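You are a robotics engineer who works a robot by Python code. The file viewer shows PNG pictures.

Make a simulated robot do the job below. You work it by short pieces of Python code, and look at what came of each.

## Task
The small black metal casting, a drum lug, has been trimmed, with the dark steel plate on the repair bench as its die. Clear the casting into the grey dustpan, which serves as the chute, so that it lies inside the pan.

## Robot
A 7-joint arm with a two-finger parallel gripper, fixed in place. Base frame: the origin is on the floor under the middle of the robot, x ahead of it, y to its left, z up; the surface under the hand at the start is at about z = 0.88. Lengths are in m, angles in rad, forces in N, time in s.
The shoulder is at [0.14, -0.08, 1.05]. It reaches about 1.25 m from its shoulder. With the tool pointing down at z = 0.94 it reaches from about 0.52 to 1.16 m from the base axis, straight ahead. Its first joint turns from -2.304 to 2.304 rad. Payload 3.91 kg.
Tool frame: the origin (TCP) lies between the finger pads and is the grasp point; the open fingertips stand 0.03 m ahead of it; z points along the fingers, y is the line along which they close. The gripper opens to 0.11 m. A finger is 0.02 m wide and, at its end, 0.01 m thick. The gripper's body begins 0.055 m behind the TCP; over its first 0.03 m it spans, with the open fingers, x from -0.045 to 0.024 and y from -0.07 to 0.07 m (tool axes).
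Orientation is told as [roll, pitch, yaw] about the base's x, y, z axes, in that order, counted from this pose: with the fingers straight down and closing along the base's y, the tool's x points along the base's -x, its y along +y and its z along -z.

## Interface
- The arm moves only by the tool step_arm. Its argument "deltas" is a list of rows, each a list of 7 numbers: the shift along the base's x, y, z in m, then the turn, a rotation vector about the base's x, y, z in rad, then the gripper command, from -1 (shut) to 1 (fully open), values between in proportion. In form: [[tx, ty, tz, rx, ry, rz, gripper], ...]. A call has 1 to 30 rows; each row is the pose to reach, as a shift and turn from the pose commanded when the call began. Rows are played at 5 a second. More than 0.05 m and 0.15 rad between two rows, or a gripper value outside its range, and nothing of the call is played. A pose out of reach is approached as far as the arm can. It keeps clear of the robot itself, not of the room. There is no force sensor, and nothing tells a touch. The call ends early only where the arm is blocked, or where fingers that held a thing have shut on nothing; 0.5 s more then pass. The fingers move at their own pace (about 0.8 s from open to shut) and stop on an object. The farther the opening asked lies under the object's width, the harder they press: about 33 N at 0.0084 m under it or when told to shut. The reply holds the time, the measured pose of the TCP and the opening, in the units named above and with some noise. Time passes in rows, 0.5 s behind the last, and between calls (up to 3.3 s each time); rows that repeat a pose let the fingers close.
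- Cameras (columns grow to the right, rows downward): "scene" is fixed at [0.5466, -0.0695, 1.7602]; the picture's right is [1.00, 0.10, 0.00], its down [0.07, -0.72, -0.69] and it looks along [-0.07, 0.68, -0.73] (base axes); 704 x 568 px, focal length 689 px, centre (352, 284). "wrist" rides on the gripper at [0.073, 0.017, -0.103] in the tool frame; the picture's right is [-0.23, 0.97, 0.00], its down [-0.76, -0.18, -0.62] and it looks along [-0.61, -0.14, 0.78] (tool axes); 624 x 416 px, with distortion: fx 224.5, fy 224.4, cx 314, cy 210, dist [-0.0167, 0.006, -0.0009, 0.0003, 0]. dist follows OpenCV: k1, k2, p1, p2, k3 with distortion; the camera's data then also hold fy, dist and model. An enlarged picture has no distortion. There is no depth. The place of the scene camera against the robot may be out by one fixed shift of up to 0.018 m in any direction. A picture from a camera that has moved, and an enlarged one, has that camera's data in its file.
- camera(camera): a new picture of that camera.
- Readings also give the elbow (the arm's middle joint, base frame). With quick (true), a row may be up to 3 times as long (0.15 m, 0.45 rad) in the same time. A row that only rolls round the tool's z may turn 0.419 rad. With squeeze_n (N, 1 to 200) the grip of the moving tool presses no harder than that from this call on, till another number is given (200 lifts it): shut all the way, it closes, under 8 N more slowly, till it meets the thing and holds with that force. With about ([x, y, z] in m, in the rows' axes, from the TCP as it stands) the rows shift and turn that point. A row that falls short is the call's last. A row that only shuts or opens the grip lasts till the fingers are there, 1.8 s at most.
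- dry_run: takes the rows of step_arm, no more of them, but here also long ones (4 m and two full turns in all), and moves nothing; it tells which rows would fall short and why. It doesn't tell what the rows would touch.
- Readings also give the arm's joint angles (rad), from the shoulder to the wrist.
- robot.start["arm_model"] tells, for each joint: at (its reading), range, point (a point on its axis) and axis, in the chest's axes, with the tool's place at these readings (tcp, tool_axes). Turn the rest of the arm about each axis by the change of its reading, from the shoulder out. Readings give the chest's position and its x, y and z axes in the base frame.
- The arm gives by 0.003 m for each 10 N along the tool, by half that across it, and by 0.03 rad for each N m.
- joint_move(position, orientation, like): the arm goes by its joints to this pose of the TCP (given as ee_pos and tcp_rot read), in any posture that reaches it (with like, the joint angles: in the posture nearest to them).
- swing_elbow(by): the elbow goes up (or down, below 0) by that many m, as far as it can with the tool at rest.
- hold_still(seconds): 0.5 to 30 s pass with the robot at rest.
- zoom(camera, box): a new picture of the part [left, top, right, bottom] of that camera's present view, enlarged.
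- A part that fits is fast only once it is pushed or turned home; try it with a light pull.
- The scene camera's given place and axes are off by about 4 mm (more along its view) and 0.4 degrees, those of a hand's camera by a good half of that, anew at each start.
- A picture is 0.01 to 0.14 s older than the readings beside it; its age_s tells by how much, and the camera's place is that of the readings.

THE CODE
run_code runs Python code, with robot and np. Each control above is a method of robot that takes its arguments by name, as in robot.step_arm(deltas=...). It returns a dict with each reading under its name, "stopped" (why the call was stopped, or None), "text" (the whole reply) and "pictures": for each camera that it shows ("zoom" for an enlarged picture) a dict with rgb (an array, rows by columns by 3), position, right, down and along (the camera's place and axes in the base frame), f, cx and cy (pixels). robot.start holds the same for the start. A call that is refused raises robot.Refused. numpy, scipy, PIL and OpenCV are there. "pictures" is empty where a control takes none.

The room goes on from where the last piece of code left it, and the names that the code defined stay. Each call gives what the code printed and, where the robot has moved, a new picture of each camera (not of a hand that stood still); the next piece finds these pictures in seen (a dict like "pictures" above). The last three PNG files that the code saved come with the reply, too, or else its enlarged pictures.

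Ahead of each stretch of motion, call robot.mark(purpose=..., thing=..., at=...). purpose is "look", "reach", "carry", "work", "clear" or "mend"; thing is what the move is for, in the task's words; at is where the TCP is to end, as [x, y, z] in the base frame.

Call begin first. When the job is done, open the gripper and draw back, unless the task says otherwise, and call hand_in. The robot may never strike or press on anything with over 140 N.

Request:
begin()

```text
The code runs in /workdir/runs/start0.
clock: 0.0
ee_pos: [0.1073, 0.6402, 1.2516]
tcp_rot: [0.0, 0.0, 0.001]
grip_width: 0.1101
joint angles: [-1.599, 0.349, 0.024, 1.484, -0.009, 1.309, 1.623]
elbow: [0.1331, 0.1467, 1.5432]
chest position: [0.1414, 0.0003, 1.0498]
chest axes: [[1.0, -0.0004, 0.0], [0.0004, 1.0, 0.0], [0.0, 0.0, 1.0]]
at 0 s; pictures: scene, wrist
```

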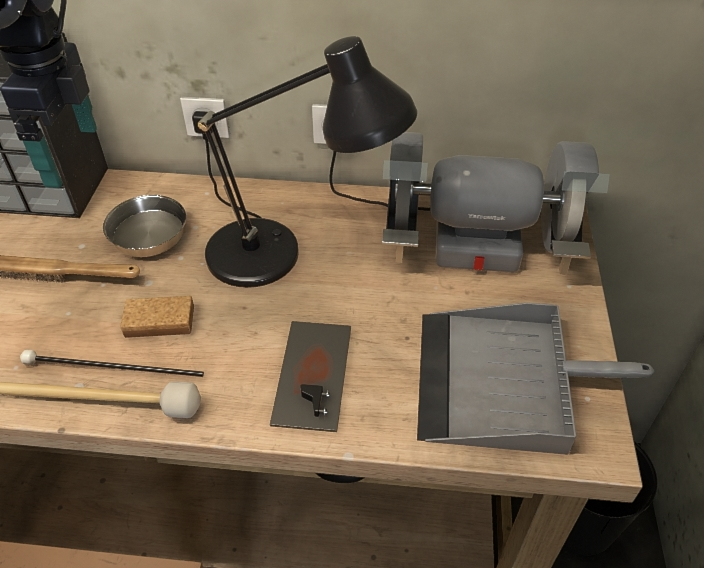

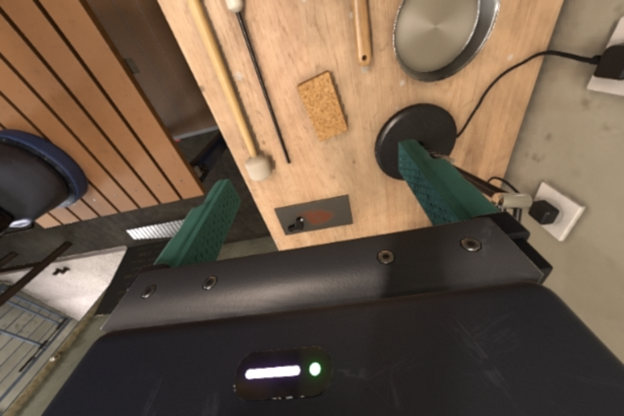

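```python
print(robot.start.keys())
print(robot.start['text'] if 'text' in robot.start else '')
print(robot.start['arm_model'])
for k,p in robot.start['pictures'].items():
    print(k,{a:b for a,b in p.items() if a!='rgb'})
z1=robot.zoom(camera='scene',box=[260,345,370,435])
z2=robot.zoom(camera='scene',box=[400,270,670,488])
z3=robot.zoom(camera='wrist',box=[260,180,365,250])
for z in (z1,z2,z3):
    print({a:(b if a!='rgb' else b.shape) for a,b in z['pictures']['zoom'].items()})
```

```text
dict_keys(['stopped', 'text', 'clock', 'ee_pos', 'tcp_rot', 'grip_width', 'joint angles', 'elbow', 'chest position', 'chest axes', 'pictures', 'arm_model'])
clock: 0.0
ee_pos: [0.1073, 0.6402, 1.2516]
tcp_rot: [0.0, 0.0, 0.001]
grip_width: 0.1101
joint angles: [-1.599, 0.349, 0.024, 1.484, -0.009, 1.309, 1.623]
elbow: [0.1331, 0.1467, 1.5432]
chest position: [0.1414, 0.0003, 1.0498]
chest axes: [[1.0, -0.0004, 0.0], [0.0004, 1.0, 0.0], [0.0, 0.0, 1.0]]
{'at': [-1.59872, 0.34854, 0.02356, 1.4837, -0.00838, 1.30952, 1.62351], 'range': [[-2.25147, 2.25147], [-1.46608, 2.05949], [-2.56563, 2.56563], [0.03491, 2.56563], [-2.86234, 2.86234], [-2.00713, 2.00713], [-3.00197, 3.00197]], 'point': [[0.0, -0.08, -0.1698], [0.0, -0.08, 0.0002], [-0.0016, -0.0246, 0.1527], [-0.0074, 0.1464, 0.4933], [-0.0157, 0.312, 0.495], [-0.0329, 0.6395, 0.4074], [-0.0329, 0.6395, 0.3374]], 'axis': [[0.0, 0.0, -1.0], [-0.9996, -0.028, 0.0], [-0.0096, 0.3414, 0.9399], [-0.9987, -0.0502, 0.008], [-0.0505, 0.9647, -0.2583], [-0.9986, -0.0523, 0.0], [0.0, 0.0001, -1.0]], 'slides': [False, False, False, False, False, False, False], 'tcp': [-0.0329, 0.6395, 0.2024], 'tool_axes': [[-1.0, 0.0004, 0.0], [0.0004, 1.0, 0.0001], [0.0, 0.0001, -1.0]]}
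scene {'position': array([ 0.5466, -0.0695,  1.7602]), 'right': array([0.9951, 0.0985, 0.    ]), 'down': array([ 0.0717, -0.7248, -0.6852]), 'along': array([-0.0675,  0.6818, -0.7284]), 'f': 689.2, 'cx': 352.0, 'cy': 284.0, 'age_s': 0.104}
wrist {'position': array([0.0337, 0.6555, 1.3541]), 'right': array([ 2.282e-01,  9.736e-01, -9.000e-04]), 'down': array([ 0.7626, -0.1782,  0.6219]), 'along': array([ 0.6053, -0.1425, -0.7831]), 'f': 224.5, 'cx': 314.0, 'cy': 210.0, 'fy': 224.4, 'dist': array([-0.0167,  0.006 , -0.0009,  0.0003,  0.    ]), 'model': 'radial', 'age_s': 0.09}
{'position': array([ 0.5466, -0.0695,  1.7602]), 'right': array([0.9951, 0.0985, 0.    ]), 'down': array([ 0.0717, -0.7248, -0.6852]), 'along': array([-0.0675,  0.6818, -0.7284]), 'f': 4349.5, 'cx': 585.5, 'cy': -385.0, 'age_s': 0.104, 'rgb': (568, 704, 3)}
{'position': array([ 0.5466, -0.0695,  1.7602]), 'right': array([0.9951, 0.0985, 0.    ]), 'down': array([ 0.0717, -0.7248, -0.6852]), 'along': array([-0.0675,  0.6818, -0.7284]), 'f': 1795.6, 'cx': -124.8, 'cy': 36.5, 'age_s': 0.104, 'rgb': (568, 704, 3)}
{'position': array([0.0337, 0.6555, 1.3541]), 'right': array([ 2.282e-01,  9.736e-01, -9.000e-04]), 'down': array([ 0.7626, -0.1782,  0.6219]), 'along': array([ 0.6053, -0.1425, -0.7831]), 'f': 1323.5, 'cx': 320.9, 'cy': 177.1, 'age_s': 0.09, 'rgb': (414, 624, 3)}
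at 0 s; pictures: 002_zoom.png, 003_zoom.png, 004_zoom.png
```

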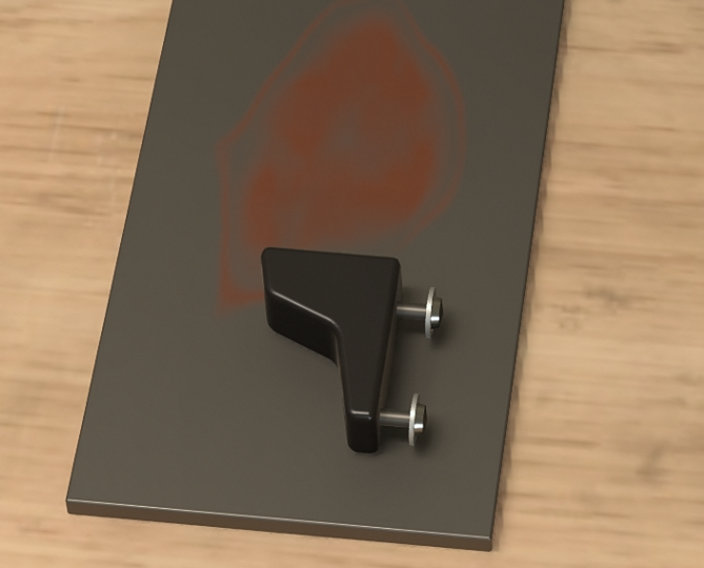

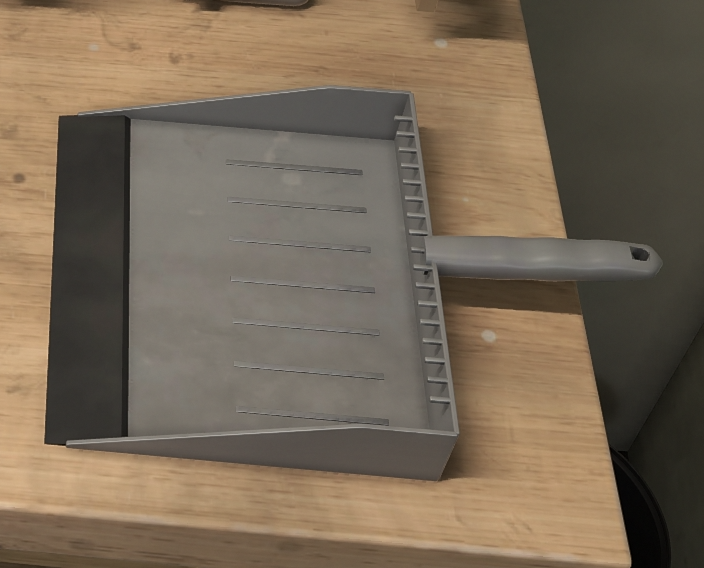

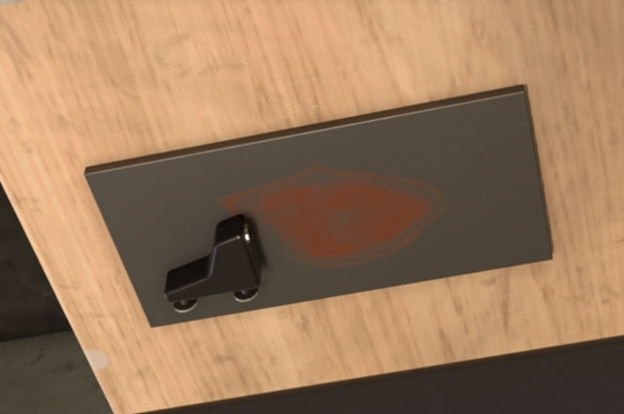

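```python
Z1,Z2,Z3=[z['pictures']['zoom'] for z in (z1,z2,z3)]
S=robot.start['pictures']['scene'];W=robot.start['pictures']['wrist']
def ray(p,u,v):
    d=p['along']+p['right']*(u-p['cx'])/p['f']+p['down']*(v-p['cy'])/p.get('fy',p['f'])
    return np.array(p['position']),d/np.linalg.norm(d)
def onz(p,u,v,z):
    o,d=ray(p,u,v);return o+d*(z-o[2])/d[2]
def tri(*rs):
    A=np.zeros((3,3));b=np.zeros(3)
    for o,d in rs:
        M=np.eye(3)-np.outer(d,d);A+=M;b+=M@o
    x=np.linalg.solve(A,b)
    return x,[np.linalg.norm(np.cross(x-o,d)) for o,d in rs]
def proj(p,x):
    r=np.array(x)-p['position'];z=r@p['along']
    return np.array([p['cx']+p['f']*(r@p['right'])/z,p['cy']+p['f']*(r@p['down'])/z])
np.set_printoptions(precision=4,suppress=True)
print('NL',tri(ray(Z1,67,499),ray(Z3,85,174)))
print('NLb',tri(ray(Z1,68,513),ray(Z3,86,167)))
print('NR',tri(ray(Z1,492,538),ray(Z3,151,326)))
print('FL',tri(ray(S,291.5,321.5),ray(Z3,525,92)))
print('FR',tri(ray(S,351,325),ray(Z3,552,258)))
print('lug far left',tri(ray(Z1,264,249),ray(Z3,249,222)))
print('lug far right',tri(ray(Z1,399,259),ray(Z3,259,286)))
print('lug near right',tri(ray(Z1,377,417),ray(Z3,169,302)))
print('lug inner',tri(ray(Z1,338,325),ray(Z3,210,277)))
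print('spot', tri(ray(S,348,456),ray(Z3,96,360)))
for uv in [(59,116),(45,443),(128,437),(130,119),(394,140),(440,480),(430,430)]:
    print(uv,onz(Z2,*uv,0.88))
z4=robot.zoom(camera='scene',box=[170,20,440,300])
z5=robot.zoom(camera='scene',box=[0,0,248,200])
z6=robot.zoom(camera='wrist',box=[370,70,624,260])
```

```text
NL (array([0.3734, 0.4631, 0.8784]), [np.float64(0.0017543623405776108), np.float64(0.0017543623405776093)])
NLb (array([0.3734, 0.4628, 0.8731]), [np.float64(0.0018762757820074455), np.float64(0.0018762757820073859)])
NR (array([0.4734, 0.4627, 0.8785]), [np.float64(0.0018127247958956631), np.float64(0.0018127247958957037)])
FL (array([0.3739, 0.6646, 0.8769]), [np.float64(0.0028994712573693973), np.float64(0.0028994712573696866)])
FR (array([0.4734, 0.6648, 0.8783]), [np.float64(0.001946104912885146), np.float64(0.0019461049128851474)])
lug far left (array([0.4103, 0.5312, 0.8882]), [np.float64(0.0019437456727420842), np.float64(0.001943745672741974)])
lug far right (array([0.4441, 0.5271, 0.8949]), [np.float64(0.002138565016273916), np.float64(0.00213856501627376)])
lug near right (array([0.4446, 0.4825, 0.8948]), [np.float64(0.002031344514720088), np.float64(0.0020313445147200158)])
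lug inner (array([0.4323, 0.5064, 0.8959]), [np.float64(0.0022287888842267172), np.float64(0.0022287888842266643)])
spot (array([0.4937, 0.4254, 0.8744]), [np.float64(0.0024757666680217806), np.float64(0.0024757666680218725)])
(59, 116) [0.5901 0.6959 0.88  ]
(45, 443) [0.5893 0.4555 0.88  ]
(128, 437) [0.6351 0.4639 0.88  ]
(130, 119) [0.6358 0.6979 0.88  ]
(394, 140) [0.8035 0.6967 0.88  ]
(440, 480) [0.8047 0.4539 0.88  ]
(430, 430) [0.8028 0.4849 0.88  ]
at 0 s; pictures: 005_zoom.png, 006_zoom.png, 007_zoom.png
```

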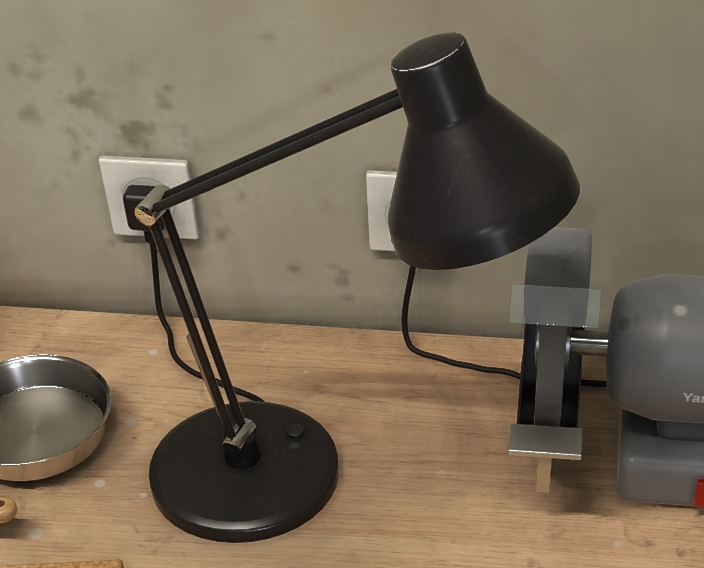

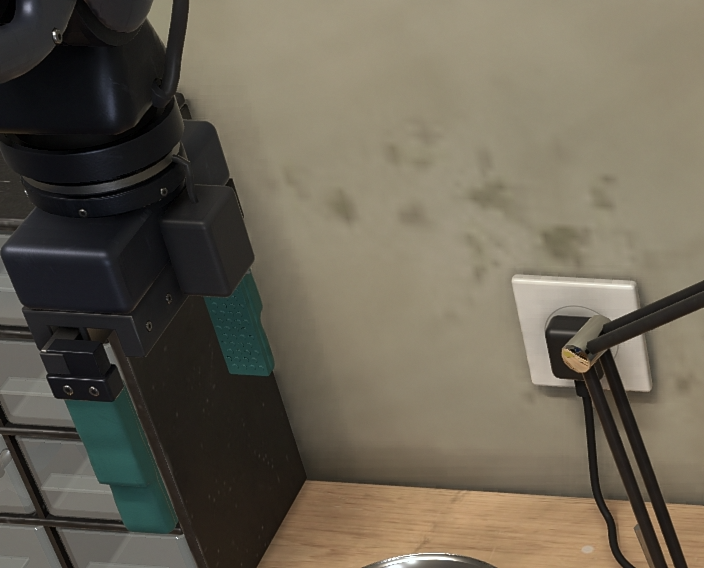

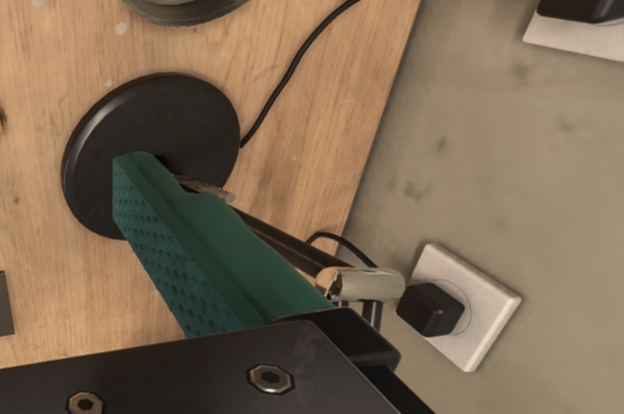

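```python
Z4,Z5,Z6=[z['pictures']['zoom'] for z in (z4,z5,z6)]
el,e=tri(ray(Z4,146,216),ray(Z6,328,283));print('elbow near cap',el,e)
el2,e=tri(ray(Z4,161,193),ray(Z6,400,285));print('elbow far cap',el2,e)
print('base top centre',onz(Z4,244,464,0.897), onz(Z6,150,155,0.897))
for z in (0.92,0.93,0.94): print('pivot',onz(Z4,240,433,z))
for y in (0.6,0.65,0.7,0.75,0.8):
    out=[]
    for uv in [(400,100),(430,50),(430,268),(578,190),(485,200)]:
        o,d=ray(Z4,*uv);out.append(o+d*(y-o[1])/d[1])
    print(y,out)
print('lug outline scene')
for uv in [(263,249),(267,288),(336,324),(350,417),(377,419),(400,259)]:
    print(uv,onz(Z1,*uv,0.8945))
print('lug outline wrist')
for uv in [(249,222),(217,245),(210,278),(166,295),(169,303),(260,286)]:
    print(uv,onz(Z3,*uv,0.8945))
print('screws',onz(Z1,440,313,0.886),onz(Z1,425,420,0.886))
print('fingertips',proj(Z5,[0.1073,0.6402-0.055,1.2216]),proj(Z5,[0.1073,0.6402+0.055,1.2216]))
z7=robot.zoom(camera='wrist',box=[275,205,320,240])
```

```text
elbow near cap [0.2258 0.8227 1.1461] [np.float64(0.002871263474958605), np.float64(0.002871263474958315)]
elbow far cap [0.2308 0.8538 1.1493] [np.float64(0.004939153133658671), np.float64(0.004939153133658905)]
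base top centre [0.2778 0.8076 0.897 ] [0.2558 0.8217 0.897 ]
pivot [0.2736 0.823  0.92  ]
pivot [0.2769 0.8123 0.93  ]
pivot [0.2801 0.8017 0.94  ]
0.6 [array([0.4552, 0.6   , 1.3789]), array([0.4714, 0.6   , 1.408 ]), array([0.4702, 0.6   , 1.2721]), array([0.5526, 0.6   , 1.33  ]), array([0.5015, 0.6   , 1.3203])]
0.65 [array([0.4483, 0.65  , 1.3505]), array([0.4658, 0.65  , 1.3817]), array([0.4645, 0.65  , 1.2356]), array([0.5531, 0.65  , 1.2979]), array([0.4981, 0.65  , 1.2875])]
0.7 [array([0.4415, 0.7   , 1.322 ]), array([0.4602, 0.7   , 1.3554]), array([0.4587, 0.7   , 1.1992]), array([0.5535, 0.7   , 1.2658]), array([0.4947, 0.7   , 1.2546])]
0.75 [array([0.4347, 0.75  , 1.2935]), array([0.4546, 0.75  , 1.3291]), array([0.453 , 0.75  , 1.1627]), array([0.554 , 0.75  , 1.2337]), array([0.4914, 0.75  , 1.2218])]
0.8 [array([0.4278, 0.8   , 1.265 ]), array([0.4489, 0.8   , 1.3028]), array([0.4473, 0.8   , 1.1263]), array([0.5544, 0.8   , 1.2015]), array([0.488 , 0.8   , 1.1889])]
lug outline scene
(263, 249) [0.4099 0.525  0.8945]
(267, 288) [0.4125 0.514  0.8945]
(336, 324) [0.4303 0.5055 0.8945]
(350, 417) [0.4371 0.4803 0.8945]
(377, 419) [0.4434 0.4804 0.8945]
(400, 259) [0.443  0.5254 0.8945]
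lug outline wrist
(249, 222) [0.4069 0.534  0.8945]
(217, 245) [0.4171 0.5159 0.8945]
(210, 278) [0.4363 0.507  0.8945]
(166, 295) [0.4421 0.4835 0.8945]
(169, 303) [0.4475 0.4833 0.8945]
(260, 286) [0.4466 0.5287 0.8945]
screws [0.4535 0.5167 0.886 ] [0.4536 0.4866 0.886 ]
fingertips [159.5887 497.5904] [248.8106 356.7773]
at 0 s; pictures: 008_zoom.png
```

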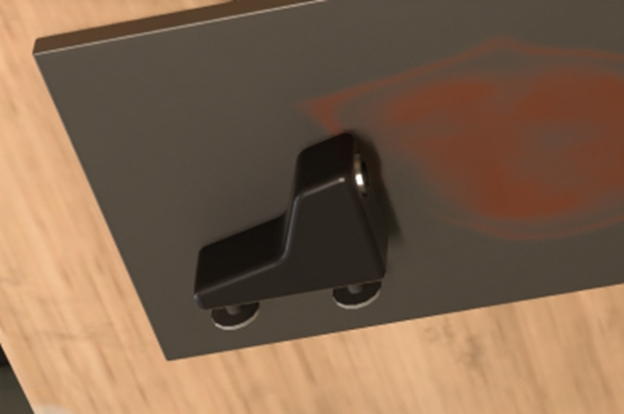

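```python
def g(w): return w/0.11*2-1
def bez(P,n):
    P=np.array(P,float)
    from math import comb
    t=np.linspace(0,1,2000);k=len(P)-1
    C=sum(comb(k,i)*((1-t)**(k-i)*t**i)[:,None]*P[i] for i in range(k+1))
    s=np.r_[0,np.cumsum(np.linalg.norm(np.diff(C,axis=0),axis=1))]
    u=np.arange(1,n+1)/n;u=(1-np.cos(np.pi*u))/2
    return np.stack([np.interp(u*s[-1],s,C[:,j]) for j in range(3)],1),u
cur=np.array(robot.start['ee_pos'])
pre=np.array([0.438,0.505,0.965])
pts,u=bez([cur,[0.22,0.52,1.20],[0.438,0.505,1.10],pre],17)
rows=[[*(p-cur),0,0,0,g(0.11+(0.075-0.11)*a)] for p,a in zip(pts,u)]
print(np.linalg.norm(np.diff(np.vstack([cur,pts]),axis=0),axis=1).max())
print(robot.dry_run(deltas=rows)['text'])
print(robot.dry_run(deltas=rows+[[*(np.array(p)-cur),0,0,0,0] for p in ([0.438,0.505,0.911],[0.45,0.505,0.98],[0.72,0.57,0.98],[0.72,0.57,0.905])])['text'])
```

```text
0.04504691168047599
every row is in reach
every row is in reach
at 0 s; pictures: scene, wrist
```

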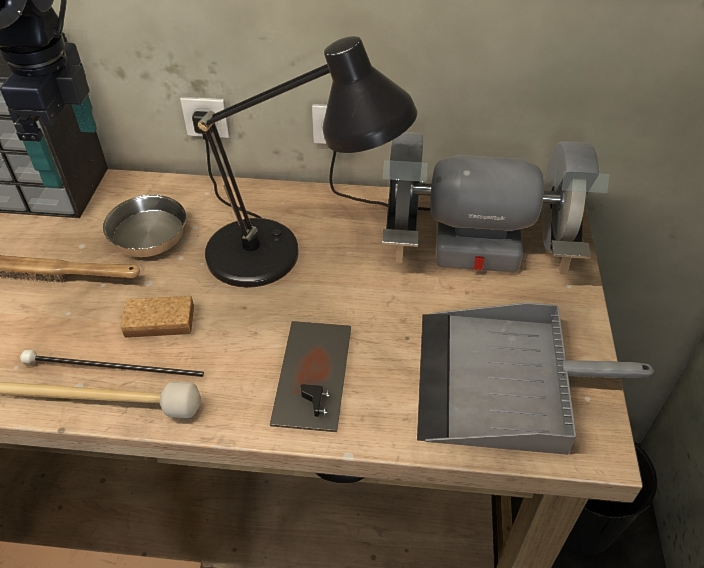

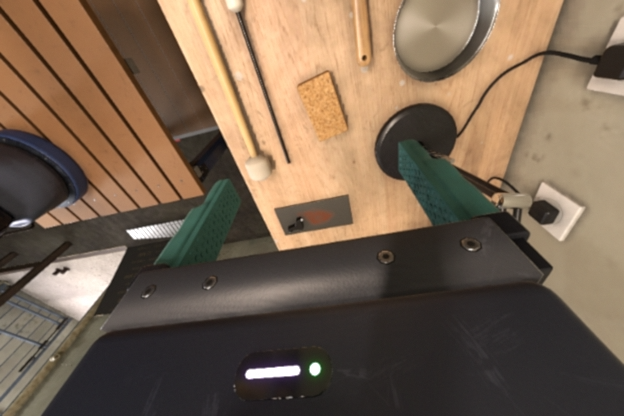

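```python
robot.mark(purpose='reach',thing='small black metal casting (drum lug)',at=[0.438,0.505,0.911])
r1=robot.step_arm(deltas=rows);print(r1['text'])
z8=robot.zoom(camera='wrist',box=[200,50,410,190])
z9=robot.zoom(camera='scene',box=[230,290,400,440])
```

```text
clock: 4.0
ee_pos: [0.4399, 0.5032, 0.9656]
tcp_rot: [0.0, 0.002, 0.001]
grip_width: 0.0748
joint angles: [-1.173, 0.478, -0.096, 1.927, 0.068, 0.738, 1.037]
elbow: [0.2567, 0.1839, 1.5093]
joints allow a turn about the tool's z of: [2.793, -5.061]
chest position: [0.1414, 0.0003, 1.0498]
chest axes: [[1.0, -0.0004, 0.0], [0.0004, 1.0, 0.0], [0.0, 0.0, 1.0]]
at 4 s; pictures: scene, wrist, 013_zoom.png, 014_zoom.png
```

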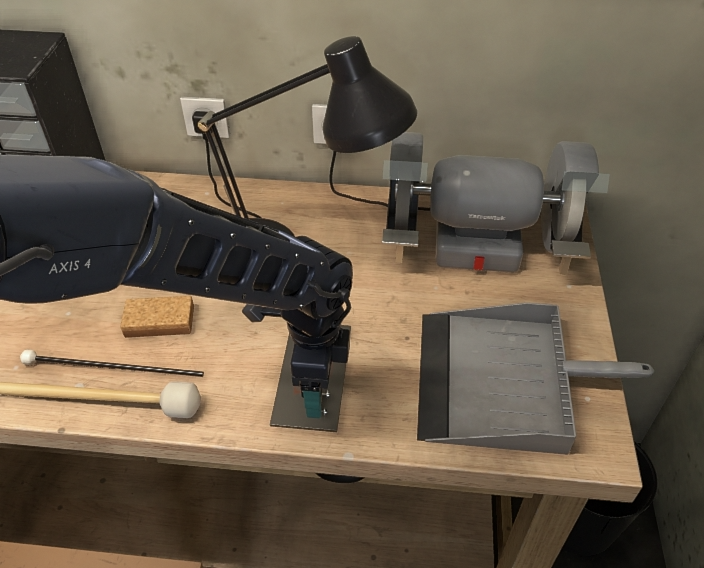

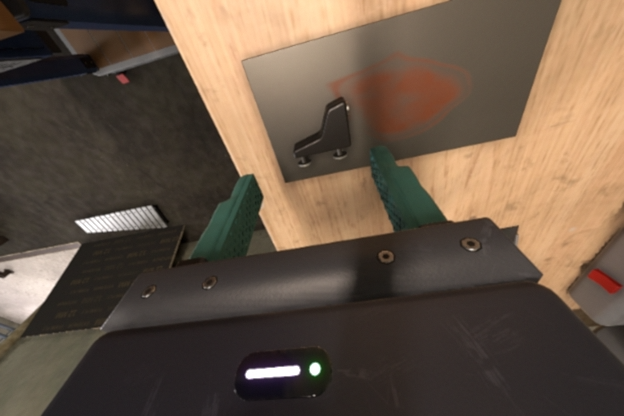

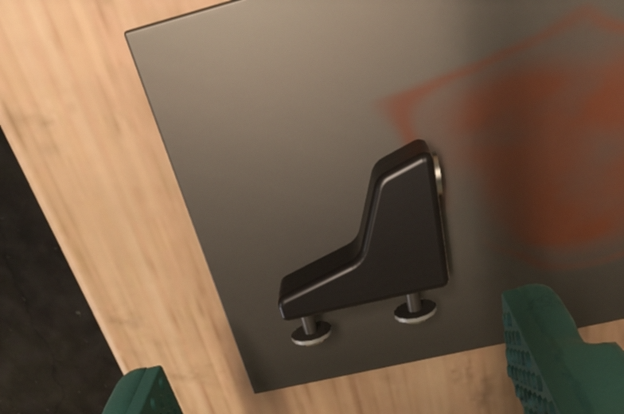

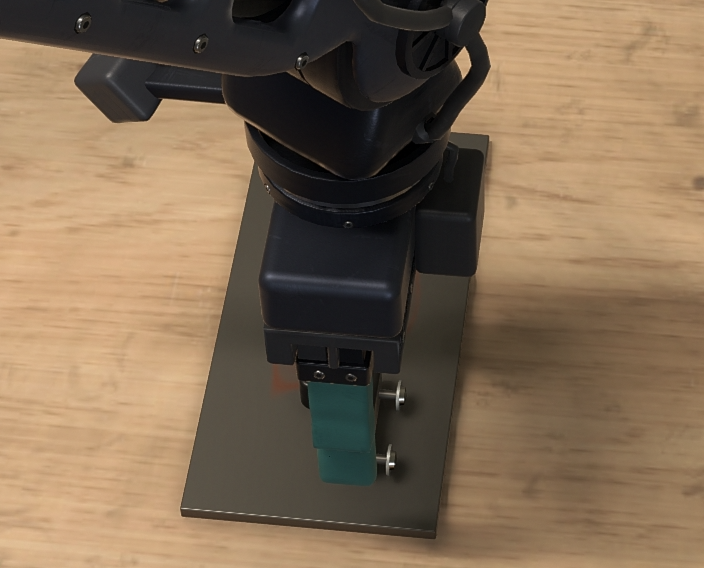

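```python
Z8=z8['pictures']['zoom'];Z9=z9['pictures']['zoom'];Z7=z7['pictures']['zoom']
print(Z8['position'],r1['pictures']['wrist']['position'])
print('NL ww',tri(ray(Z8,125,34),ray(Z7,34,55)),' ws',tri(ray(Z8,125,34),ray(Z1,67,499)))
print('NR ww',tri(ray(Z8,255,393),ray(Z7,168,360)),' ws',tri(ray(Z8,255,393),ray(Z1,492,538)))
print('rust ww',tri(ray(Z8,375,103),ray(Z7,300,104)),' ws',tri(ray(Z8,375,103),ray(Z1,218,309)))
print('lug FR',tri(ray(Z8,447,284),ray(Z7,385,275)),tri(ray(Z8,447,284),ray(Z1,399,259)))
print('lug NR',tri(ray(Z8,283,320),ray(Z7,201,309)),tri(ray(Z8,283,320),ray(Z1,377,418)))
for uv in [(430,152),(381,180),(360,261),(279,300),(283,320),(447,284)]:
    print(uv,onz(Z8,*uv,0.8945))
print(onz(Z8,311,334,0.886),onz(Z8,415,312,0.886))
tp=np.array(r1['ee_pos'])
for dx in (-.01,.01):
    for dy in (-.0374,.0374):
        print(dx,dy,proj(Z8,tp+[dx,dy,-.03]),proj(Z9,tp+[dx,dy*1.2,-.03]))
```

```text
Traceback (most recent call last):
  File "code6", line 2, in <module>
    print(Z8['position'],r1['pictures']['wrist']['position'])
                         ~~~~~~~~~~~~~~^^^^^^^^^
KeyError: 'wrist'
at 4 s; pictures: none, as the robot has not moved
```

```python
print(Z8['position'],seen['wrist']['position'])
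print('NL ww',tri(ray(Z8,125,34),ray(Z7,34,55)),' ws',tri(ray(Z8,125,34),ray(Z1,67,499)))
print('NR ww',tri(ray(Z8,255,393),ray(Z7,168,360)),' ws',tri(ray(Z8,255,393),ray(Z1,492,538)))
print('rust ww',tri(ray(Z8,375,103),ray(Z7,300,104)),' ws',tri(ray(Z8,375,103),ray(Z1,218,309)))
print('lug FR',tri(ray(Z8,447,284),ray(Z7,385,275)),tri(ray(Z8,447,284),ray(Z1,399,259)))
print('lug NR',tri(ray(Z8,283,320),ray(Z7,201,309)),tri(ray(Z8,283,320),ray(Z1,377,418)))
for uv in [(430,152),(381,180),(360,261),(279,300),(283,320),(447,284)]:
    print(uv,onz(Z8,*uv,0.8945))
print(onz(Z8,311,334,0.886),onz(Z8,415,312,0.886))
tp=np.array(r1['ee_pos'])
for dx in (-.01,.01):
    for dy in (-.0374,.0374):
        print(dx,dy,proj(Z8,tp+[dx,dy,-.03]),proj(Z9,tp+[dx,dy*1.2,-.03]))
print(z8['text'])
```

```text
[0.3653 0.5193 1.0667] [0.3653 0.5193 1.0667]
NL ww (array([0.3686, 0.4681, 0.8881]), [np.float64(0.0005031744096805061), np.float64(0.0005031744096804618)])  ws (array([0.3701, 0.4647, 0.8732]), [np.float64(0.0011311259865472607), np.float64(0.0011311259865472954)])
NR ww (array([0.464 , 0.4691, 0.8916]), [np.float64(0.000210839690077226), np.float64(0.0002108396900773676)])  ws (array([0.4727, 0.4641, 0.8748]), [np.float64(0.000959973570927685), np.float64(0.0009599735709278001)])
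rust ww (array([0.3954, 0.5215, 0.8885]), [np.float64(0.00044816495529162985), np.float64(0.0004481649552915313)])  ws (array([0.398 , 0.5214, 0.8727]), [np.float64(0.00018944893615239884), np.float64(0.00018944893615240648)])
lug FR (array([0.4374, 0.5312, 0.9038]), [np.float64(0.0002547083637618074), np.float64(0.0002547083637618669)]) (array([0.4429, 0.5311, 0.888 ]), [np.float64(0.0014821605971504033), np.float64(0.0014821605971506006)])
lug NR (array([0.4361, 0.4875, 0.9063]), [np.float64(3.763920049588461e-05), np.float64(3.7639200495945153e-05)]) (array([0.4431, 0.484 , 0.8896]), [np.float64(0.00041455204763870515), np.float64(0.0004145520476385446)])
(430, 152) [0.4074 0.5319 0.8945]
(381, 180) [0.411  0.5192 0.8945]
(360, 261) [0.4297 0.5099 0.8945]
(279, 300) [0.4353 0.4858 0.8945]
(283, 320) [0.4413 0.4852 0.8945]
(447, 284) [0.4413 0.5316 0.8945]
[0.4513 0.4904 0.886 ] [0.4515 0.522  0.886 ]
-0.01 -0.0374 [174.6433 372.4748] [319.2546 446.4411]
-0.01 0.0374 [507.3396 301.3887] [351.9389 253.6516]
0.01 -0.0374 [205.5733 442.0863] [372.7221 450.966 ]
0.01 0.0374 [513.7503 381.6167] [402.267 257.654]
2.93 times; it has an f, cx and cy of its own
at 4 s; pictures: none, as the robot has not moved
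```

```python
from scipy.optimize import least_squares
from scipy.spatial.transform import Rotation as R
za=robot.zoom(camera='wrist',box=[200,0,624,283]);ZA=za['pictures']['zoom']
zb=robot.zoom(camera='wrist',box=[220,110,420,243]);ZB=zb['pictures']['zoom']
zc=robot.zoom(camera='scene',box=[265,350,375,440]);ZC=zc['pictures']['zoom']
for p in (ZA,ZB,ZC): print({a:b for a,b in p.items() if a!='rgb'})
print(robot.camera(camera='wrist')['text'])
```

```text
{'position': array([0.3653, 0.5193, 1.0667]), 'right': array([ 0.2285,  0.9736, -0.0002]), 'down': array([ 0.7624, -0.1788,  0.6219]), 'along': array([ 0.6054, -0.1423, -0.7832]), 'f': 324.9, 'cx': 169.0, 'cy': 306.6, 'age_s': 0.107}
{'position': array([0.3653, 0.5193, 1.0667]), 'right': array([ 0.2285,  0.9736, -0.0002]), 'down': array([ 0.7624, -0.1788,  0.6219]), 'along': array([ 0.6054, -0.1423, -0.7832]), 'f': 695.6, 'cx': 293.4, 'cy': 311.0, 'age_s': 0.107}
{'position': array([ 0.5466, -0.0695,  1.7602]), 'right': array([0.9951, 0.0985, 0.    ]), 'down': array([ 0.0717, -0.7248, -0.6852]), 'along': array([-0.0675,  0.6818, -0.7284]), 'f': 4349.5, 'cx': 554.0, 'cy': -416.5, 'age_s': 0.088}
taken
at 4 s; pictures: 016_zoom.png, 017_zoom.png, 018_zoom.png
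```

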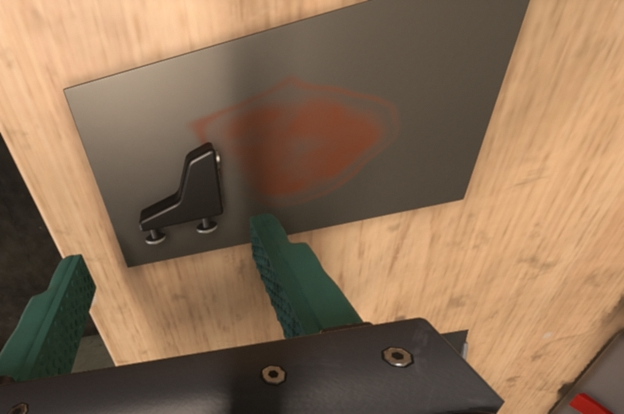

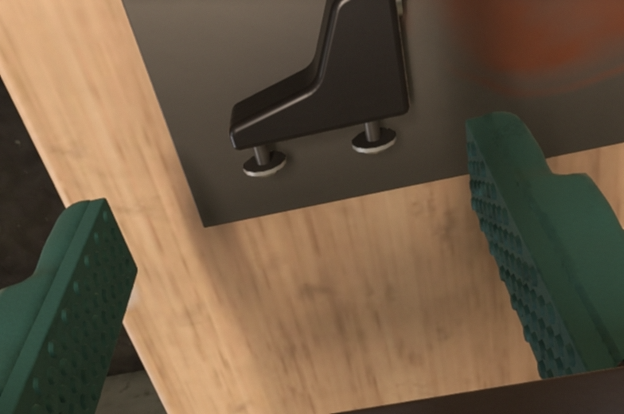

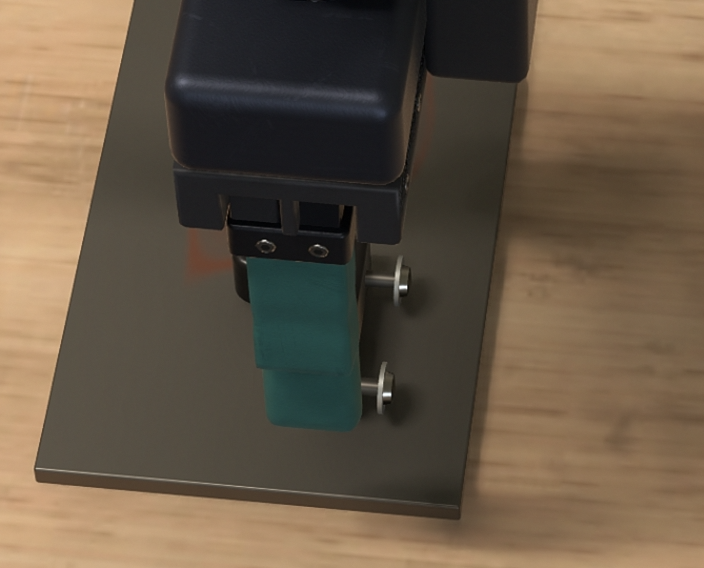

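```python
T0=np.array(robot.start['ee_pos']);T1=np.array(r1['ee_pos'])
off=np.array([-0.073,0.017,0.103])
print('tcp from cam',W['position']-off,Z8['position']-off)
T0=(T0+W['position']-off+np.array([0.1082,0.6398,1.2522]))/3; T1=(T1+Z8['position']-off+pre+ (T0-cur))/3
print(T0,T1)
obs={'NL':[('s',Z1,67,499),('w0',Z7,34,55),('w1',Z8,125,34)],
'NR':[('s',Z1,492,538),('w0',Z7,168,360),('w1',Z8,255,393)],
'FR':[('s',Z9,489,135),('w0',Z3,552,258),('w1',ZA,464,199)],
'FL':[('s',S,291.5,321.5),('w0',Z3,525,92)],
'rust':[('s',Z1,218,309),('w0',Z7,300,104),('w1',Z8,375,103)],
'lFR':[('s',Z1,399,259),('w0',Z7,385,275),('w1',Z8,447,284)],
'lNR':[('s',Z1,377,418),('w0',Z7,201,309),('w1',Z8,283,320)]}
names=list(obs)
fing=[('w1',ZB,105,198,1,(-.01,-.0374)),('w1',ZB,137,270,1,(.01,-.0374)),('w1',ZB,467,122,1,(-.01,.0374)),('w1',ZB,472,207,1,(.01,.0374)),
('s',ZC,268,424,1,(-.01,-.0468)),('s',ZC,360,431,1,(.01,-.0468)),('s',Z5,229,374,0,(-.01,.055)),('s',Z5,273,375,0,(.01,.055)),('s',Z5,128,531,0,(-.01,-.0644)),('s',Z5,174,533,0,(.01,-.0644))]
def fix(c,p,x):
    q=dict(p)
    if c=='s': pos=p['position']+x[0:3];rv=x[3:6]
    elif c=='w0': pos=T0+off+x[6:9]+x[12:15];rv=x[9:12]+x[18:21]
    elif c=='w1': pos=T1+off+x[6:9]+x[15:18];rv=x[9:12]+x[21:24]
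    else: pos=p['position']+x[6:9];rv=x[9:12]
    M=R.from_rotvec(rv).as_matrix()
    q['position']=pos
    for k in('right','down','along'):q[k]=M@p[k]
    return q
sig=np.r_[[.011]*3,[.006]*3,[.0023]*3,[.004]*3,[.0007]*6,[.001]*6]
def res(x):
    r=list(x[:24]/sig);P=x[24:].reshape(-1,3)
    for n,X in zip(names,P):
        for c,p,u,v in obs[n]:
            o,d=ray(fix(c,p,x),u,v);r+=list(np.cross(X-o,d)/(0.001 if n[0]=='l' or n=='FL' else 0.0005))
    r+=list((P[1:5,2]-P[0,2])/0.0002)
    for c,p,u,v,k,(dx,dy) in fing:
        X=(T1+x[15:18] if k else T0+x[12:15])+[dx,dy,-.03]
        o,d=ray(fix(c,p,x),u,v);r+=list(np.cross(X-o,d)/0.0012)
    return np.array(r)
x0=np.r_[np.zeros(24),np.concatenate([tri(*[ray(p,u,v) for c,p,u,v in obs[n]])[0] for n in names])]
sol=least_squares(res,x0,x_scale=0.001);X=sol.x
sd=np.sqrt(np.diag(np.linalg.inv(sol.jac.T@sol.jac)))
print(sol.cost);print(X[:24].reshape(-1,3))
for n,P,s in zip(names,X[24:].reshape(-1,3),sd[24:].reshape(-1,3)):print(n,P,s)
zp=X[26]
for uv in [(430,152),(381,180),(360,261),(279,300),(283,320),(447,284)]:
    print(uv,onz(fix('w1',Z8,X),*uv,zp+0.016))
Z2f=fix('s',Z2,X)
for uv in [(59,116),(45,443),(130,119),(394,140),(440,480)]:
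    print(uv,onz(Z2f,*uv,zp-0.005))
```

```text
tcp from cam [0.1067 0.6385 1.2511] [0.4383 0.5023 0.9637]
[0.1074 0.6395 1.2516] [0.4388 0.5033 0.9648]
9.847581629659393
[[-0.002   0.0104  0.0012]
 [ 0.0013  0.0006  0.0022]
 [ 0.0005  0.0009 -0.0009]
 [ 0.0021  0.0007 -0.0009]
 [-0.0001 -0.0001 -0.0003]
 [ 0.0001  0.0001  0.0003]
 [ 0.0002  0.0001 -0.0002]
 [-0.0001 -0.0001  0.0001]]
NL [0.3697 0.4698 0.8859] [0.0009 0.0009 0.0013]
NR [0.4687 0.4695 0.8859] [0.001  0.0009 0.0013]
FR [0.469  0.6682 0.8859] [0.0011 0.0011 0.0013]
FL [0.3698 0.6681 0.8859] [0.0012 0.0012 0.0013]
rust [0.3966 0.5241 0.886 ] [0.0009 0.0009 0.0013]
lFR [0.4395 0.5333 0.9013] [0.0012 0.0011 0.0017]
lNR [0.4398 0.4886 0.9013] [0.0012 0.0011 0.0017]
(430, 152) [0.4067 0.5336 0.9019]
(381, 180) [0.4101 0.5214 0.9019]
(360, 261) [0.428  0.5125 0.9019]
(279, 300) [0.4334 0.4893 0.9019]
(283, 320) [0.4391 0.4888 0.9019]
(447, 284) [0.4392 0.5333 0.9019]
(59, 116) [0.5859 0.7086 0.8809]
(45, 443) [0.5856 0.4677 0.8809]
(130, 119) [0.6316 0.7106 0.8809]
(394, 140) [0.7996 0.7098 0.8809]
(440, 480) [0.8012 0.4665 0.8809]
at 4 s; pictures: none, as the robot has not moved
```

```python
cur=T1.copy()
gr=np.array([0.434,0.511,0.919])
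robot.mark(purpose='reach',thing='small black metal casting (drum lug)',at=gr.tolist())
pts,u=bez([cur,[gr[0],gr[1],0.95],[gr[0],gr[1],0.94],gr],5)
rows=[[*(p-cur),0,0,0,g(0.075)] for p in pts]+[[*(gr-cur),0,0,0,-1]]
r2=robot.step_arm(deltas=rows,squeeze_n=20);print(r2['text'])
cur=gr.copy()
zd=robot.zoom(camera='wrist',box=[230,110,410,230])
ze=robot.zoom(camera='scene',box=[265,350,375,440])
```

```text
clock: 7.1
ee_pos: [0.4347, 0.5119, 0.9192]
tcp_rot: [0.0, 0.002, 0.001]
grip_width: 0.0453
joint angles: [-1.176, 0.546, -0.086, 1.932, 0.075, 0.667, 1.044]
elbow: [0.2655, 0.2113, 1.4881]
joints allow a turn about the tool's z of: [2.793, -5.061]
chest position: [0.1414, 0.0003, 1.0498]
chest axes: [[1.0, -0.0004, 0.0], [0.0004, 1.0, 0.0], [0.0, 0.0, 1.0]]
at 7 s; pictures: scene, wrist, 021_zoom.png, 022_zoom.png
```

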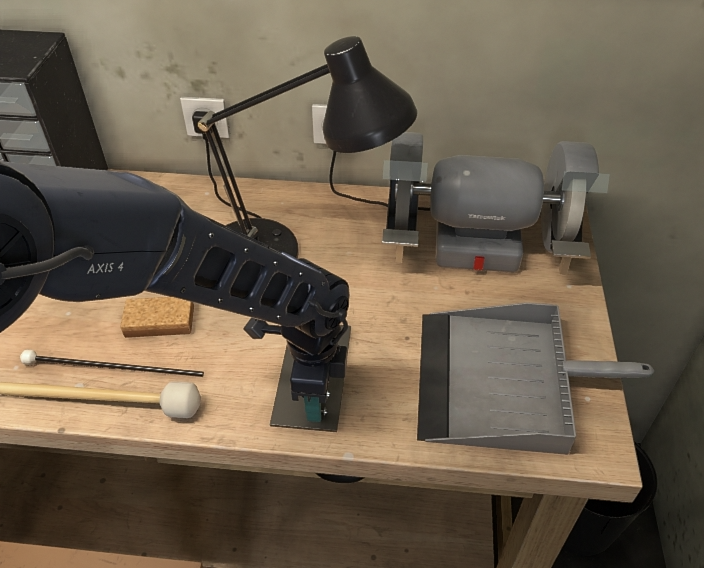

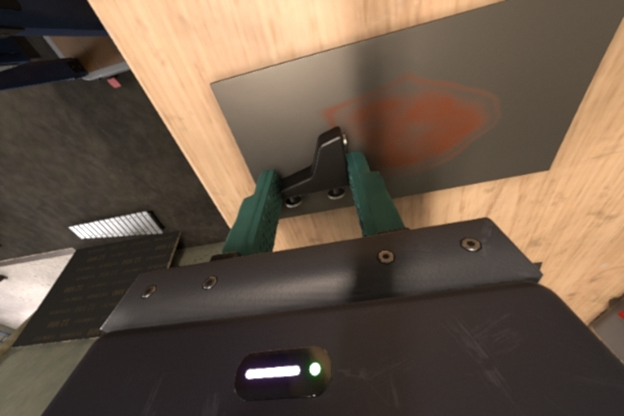

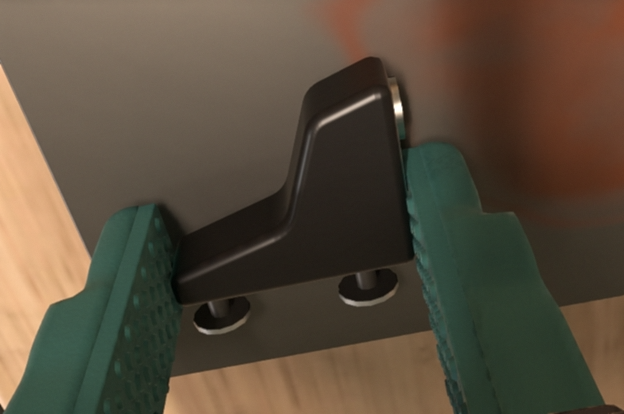

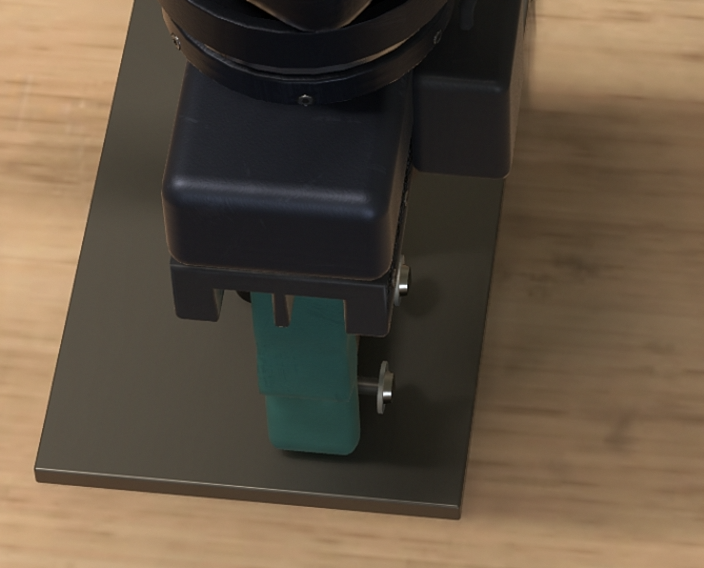

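```python
for a,b in [((226,161),(362,171)),((228,199),(366,209)),((229,239),(370,248)),((231,279),(375,289)),((233,321),(379,331)),((235,364),(384,375)),((237,410),(388,421))]:
    print(onz(Z2f,*a,0.884),onz(Z2f,*b,0.884))
o,d=ray(Z2f,458,434);print('wall top',o+d*(0.4665-o[1])/d[1])
zf=robot.zoom(camera='scene',box=[410,380,590,470])
```

```text
[0.6917 0.679  0.884 ] [0.7763 0.6794 0.884 ]
[0.6919 0.6485 0.884 ] [0.7762 0.6492 0.884 ]
[0.6915 0.6176 0.884 ] [0.776  0.6193 0.884 ]
[0.6917 0.5878 0.884 ] [0.7764 0.5891 0.884 ]
[0.6918 0.5578 0.884 ] [0.776  0.5593 0.884 ]
[0.6919 0.5282 0.884 ] [0.7761 0.5293 0.884 ]
[0.6919 0.4977 0.884 ] [0.7756 0.4991 0.884 ]
wall top [0.7999 0.4665 0.9285]
at 7 s; pictures: 024_zoom.png
```

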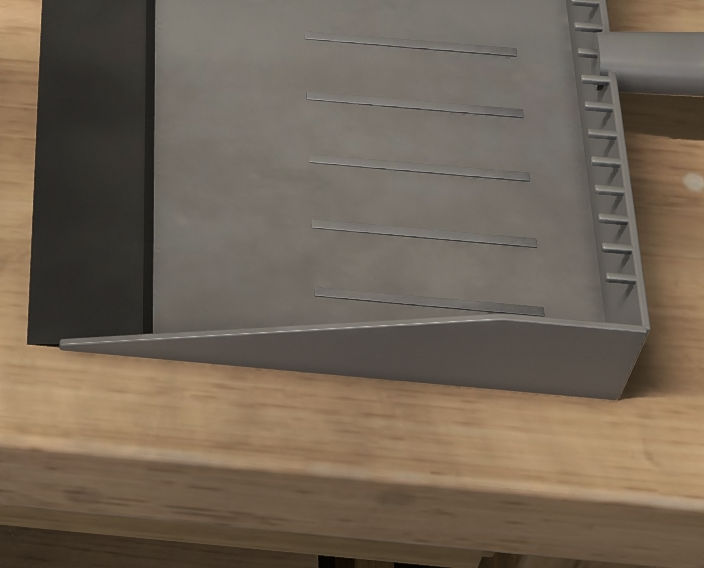

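```python
pl=np.array([0.725,0.573,0.917]);ab=np.array([0.725,0.573,0.94])
robot.mark(purpose='carry',thing='casting into the grey dustpan',at=pl.tolist())
pts,u=bez([cur,cur+[0,0,0.07],cur+[0.01,0,0.085],[0.70,0.56,1.01],ab+[0,0,0.05],ab],15)
print(np.linalg.norm(np.diff(np.vstack([cur,pts]),axis=0),axis=1).max())
rows=[[*(p-cur),0,0,0,-1] for p in pts]
r3=robot.step_arm(deltas=rows);print(r3['text'])
cur=ab.copy()
zg=robot.zoom(camera='wrist',box=[130,0,520,260])
zh=robot.zoom(camera='scene',box=[430,320,580,440])
```

```text
0.038472826961053946
clock: 10.6
ee_pos: [0.7243, 0.5731, 0.9412]
tcp_rot: [0.0, 0.002, 0.001]
grip_width: 0.0452
joint angles: [-0.904, 0.841, -0.106, 1.302, 0.096, 1.004, 0.78]
elbow: [0.4119, 0.2586, 1.3783]
joints allow a turn about the tool's z of: [2.618, -4.363]
chest position: [0.1415, 0.0003, 1.0498]
chest axes: [[1.0, -0.0004, -0.0001], [0.0004, 1.0, -0.0001], [0.0001, 0.0001, 1.0]]
at 11 s; pictures: scene, wrist, 026_zoom.png, 027_zoom.png
```

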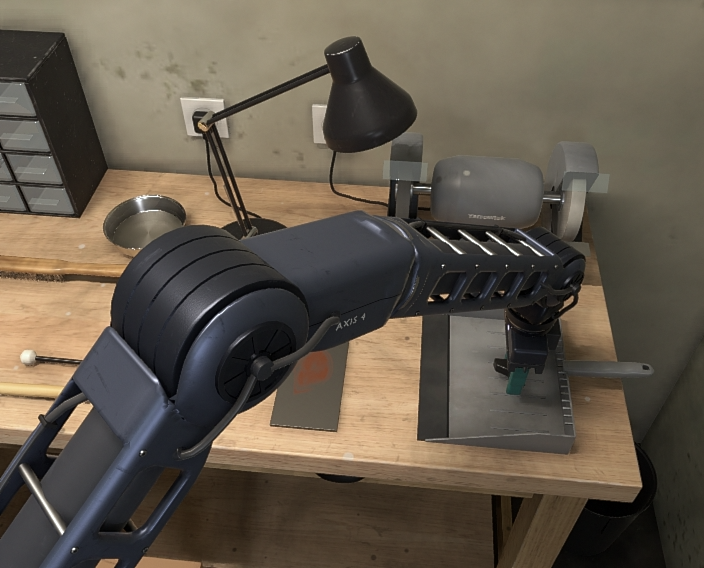

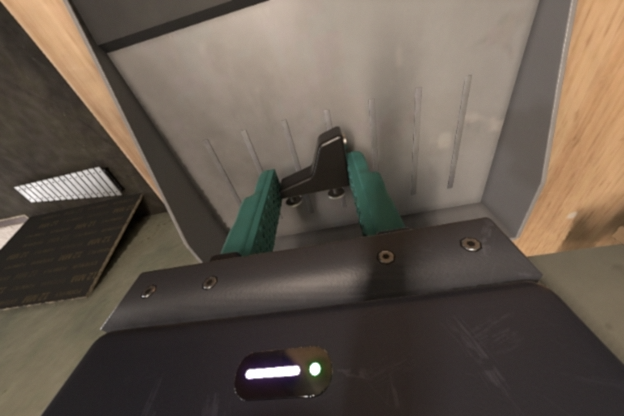

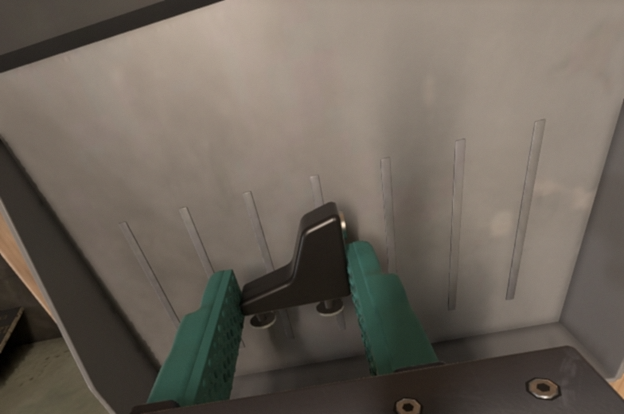

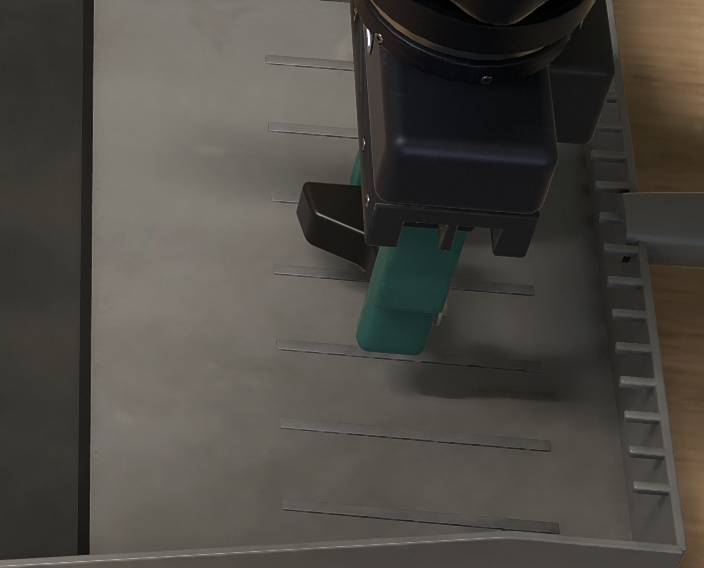

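```python
ZG=dict(zg['pictures']['zoom']);print(ZG['position']-off)
ZG['position']=(ZG['position']+np.array(r3['ee_pos'])+off+cur+off)/3
ZG=fix('w',ZG,X);ZH=fix('s',zh['pictures']['zoom'],X)
for a,b in [((123,222),(283,504)),((183,208),(280,423)),((248,192),(277,344)),((314,176),(274,269)),((385,157),(271,197)),((461,139),(268,127)),((540,120),(265,59))]:
    print(tri(ray(ZG,*a),ray(ZH,*b)))
print(tri(ray(ZG,510,299),ray(Z2f,362,172)),tri(ray(ZG,451,309),ray(Z2f,366,210)))
```

```text
[0.723  0.5728 0.9405]
(array([0.6923, 0.4999, 0.882 ]), [np.float64(0.0008001481222496916), np.float64(0.0008001481222498993)])
(array([0.6925, 0.5297, 0.8822]), [np.float64(0.0009019423450494561), np.float64(0.0009019423450496532)])
(array([0.6926, 0.5602, 0.8818]), [np.float64(0.0008803534191932868), np.float64(0.000880353419193509)])
(array([0.6926, 0.5898, 0.8823]), [np.float64(0.00088902457021039), np.float64(0.0008890245702104957)])
(array([0.6924, 0.62  , 0.8818]), [np.float64(0.0006310948200124102), np.float64(0.0006310948200122268)])
(array([0.6926, 0.6503, 0.8817]), [np.float64(0.0008028303048787208), np.float64(0.0008028303048786746)])
(array([0.6921, 0.6785, 0.8845]), [np.float64(0.0008233809294332002), np.float64(0.0008233809294329626)])
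(array([0.7762, 0.6783, 0.8849]), [np.float64(0.0004714148001063769), np.float64(0.0004714148001063214)]) (array([0.7763, 0.6487, 0.8842]), [np.float64(0.00037842673750908783), np.float64(0.00037842673750932077)])
at 11 s; pictures: none, as the robot has not moved
```

```python
pl=np.array([0.725,0.573,0.9158])
robot.mark(purpose='carry',thing='casting into the grey dustpan',at=pl.tolist())
pts,u=bez([cur,pl],4)
r4=robot.step_arm(deltas=[[*(p-cur),0,0,0,-1] for p in pts]);print(r4['text'])
cur=pl.copy()
zi=robot.zoom(camera='wrist',box=[230,110,410,230])
zj=robot.zoom(camera='scene',box=[460,340,570,430])
```

```text
clock: 11.7
ee_pos: [0.7247, 0.5748, 0.9173]
tcp_rot: [0.0, 0.002, 0.001]
grip_width: 0.0452
joint angles: [-0.902, 0.866, -0.103, 1.307, 0.098, 0.974, 0.78]
elbow: [0.418, 0.2648, 1.3663]
joints allow a turn about the tool's z of: [2.618, -4.363]
chest position: [0.1415, 0.0003, 1.0498]
chest axes: [[1.0, -0.0004, -0.0001], [0.0004, 1.0, 0.0], [0.0001, 0.0, 1.0]]
at 12 s; pictures: scene, wrist, 030_zoom.png, 031_zoom.png
```

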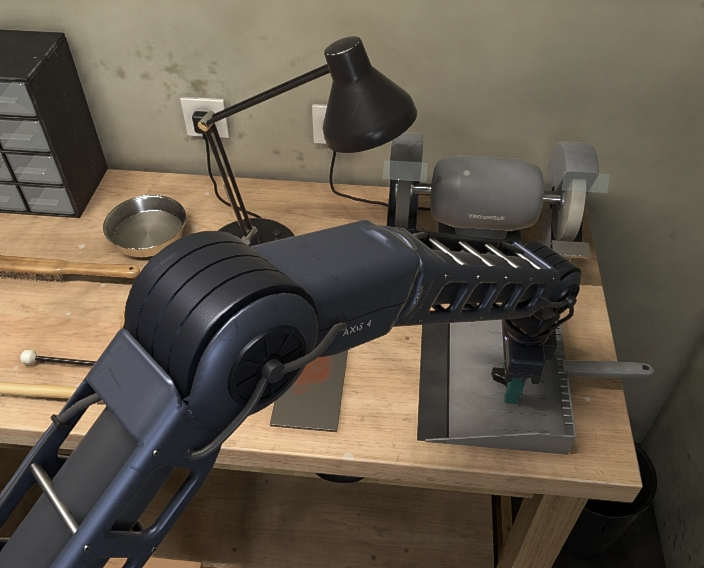

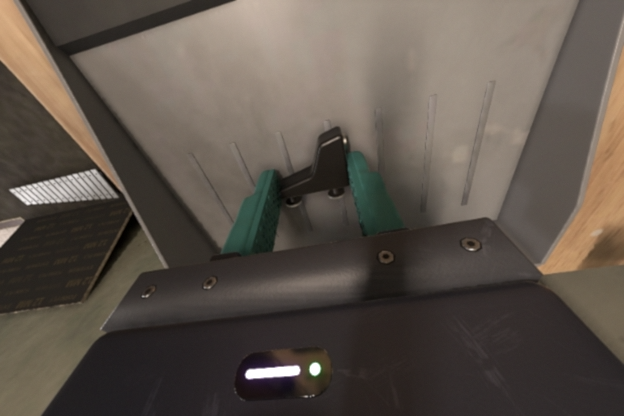

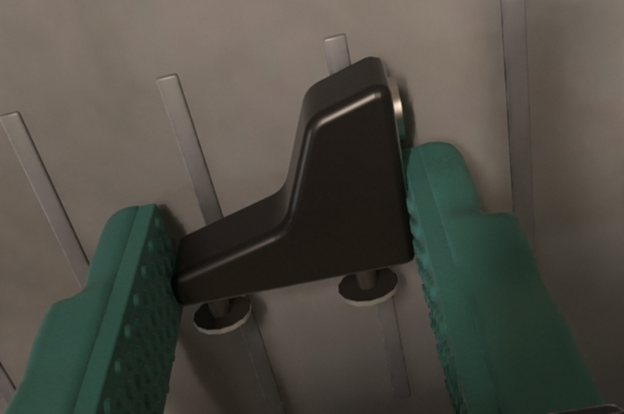

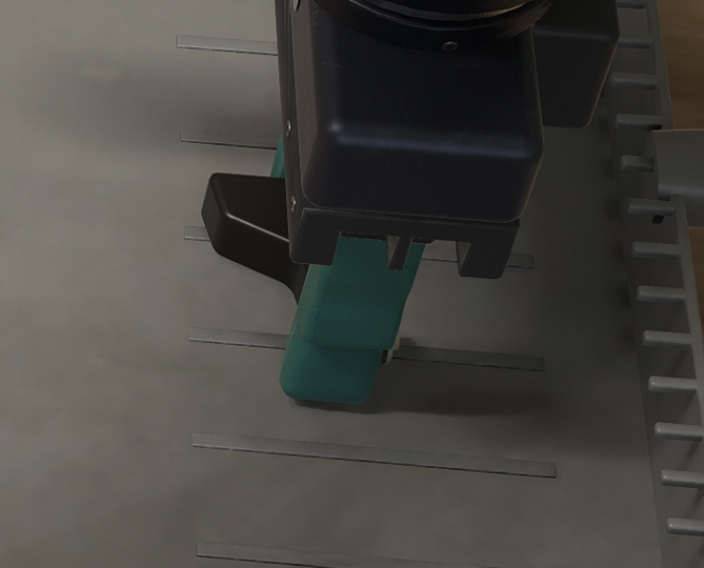

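```python
end=np.array([0.725,0.53,1.07])
robot.mark(purpose='clear',thing='casting in the grey dustpan',at=end.tolist())
pts,u=bez([cur,cur+[0,0,0.07],cur+[0,0,0.12],end],8)
rows=[[0,0,0,0,0,0,g(0.075)]]+[[*(p-cur),0,0,0,g(0.075+0.035*a)] for p,a in zip(pts,u)]
rows=[r[:6]+[min(1,r[6])] for r in rows]
r5=robot.step_arm(deltas=rows);print(r5['text'])
cur=end.copy()
zk=robot.zoom(camera='wrist',box=[200,0,500,200])
zl=robot.zoom(camera='scene',box=[400,270,670,488])
```

```text
clock: 14.4
ee_pos: [0.7256, 0.5306, 1.0705]
tcp_rot: [0.004, -0.001, -0.002]
grip_width: 0.1092
joint angles: [-0.874, 0.675, -0.11, 1.33, 0.079, 1.136, 0.754]
elbow: [0.384, 0.2065, 1.4441]
joints allow a turn about the tool's z of: [2.793, -4.363]
chest position: [0.1415, 0.0003, 1.0498]
chest axes: [[1.0, -0.0004, -0.0001], [0.0004, 1.0, 0.0], [0.0001, 0.0, 1.0]]
at 14 s; pictures: scene, wrist, 034_zoom.png, 035_zoom.png
```

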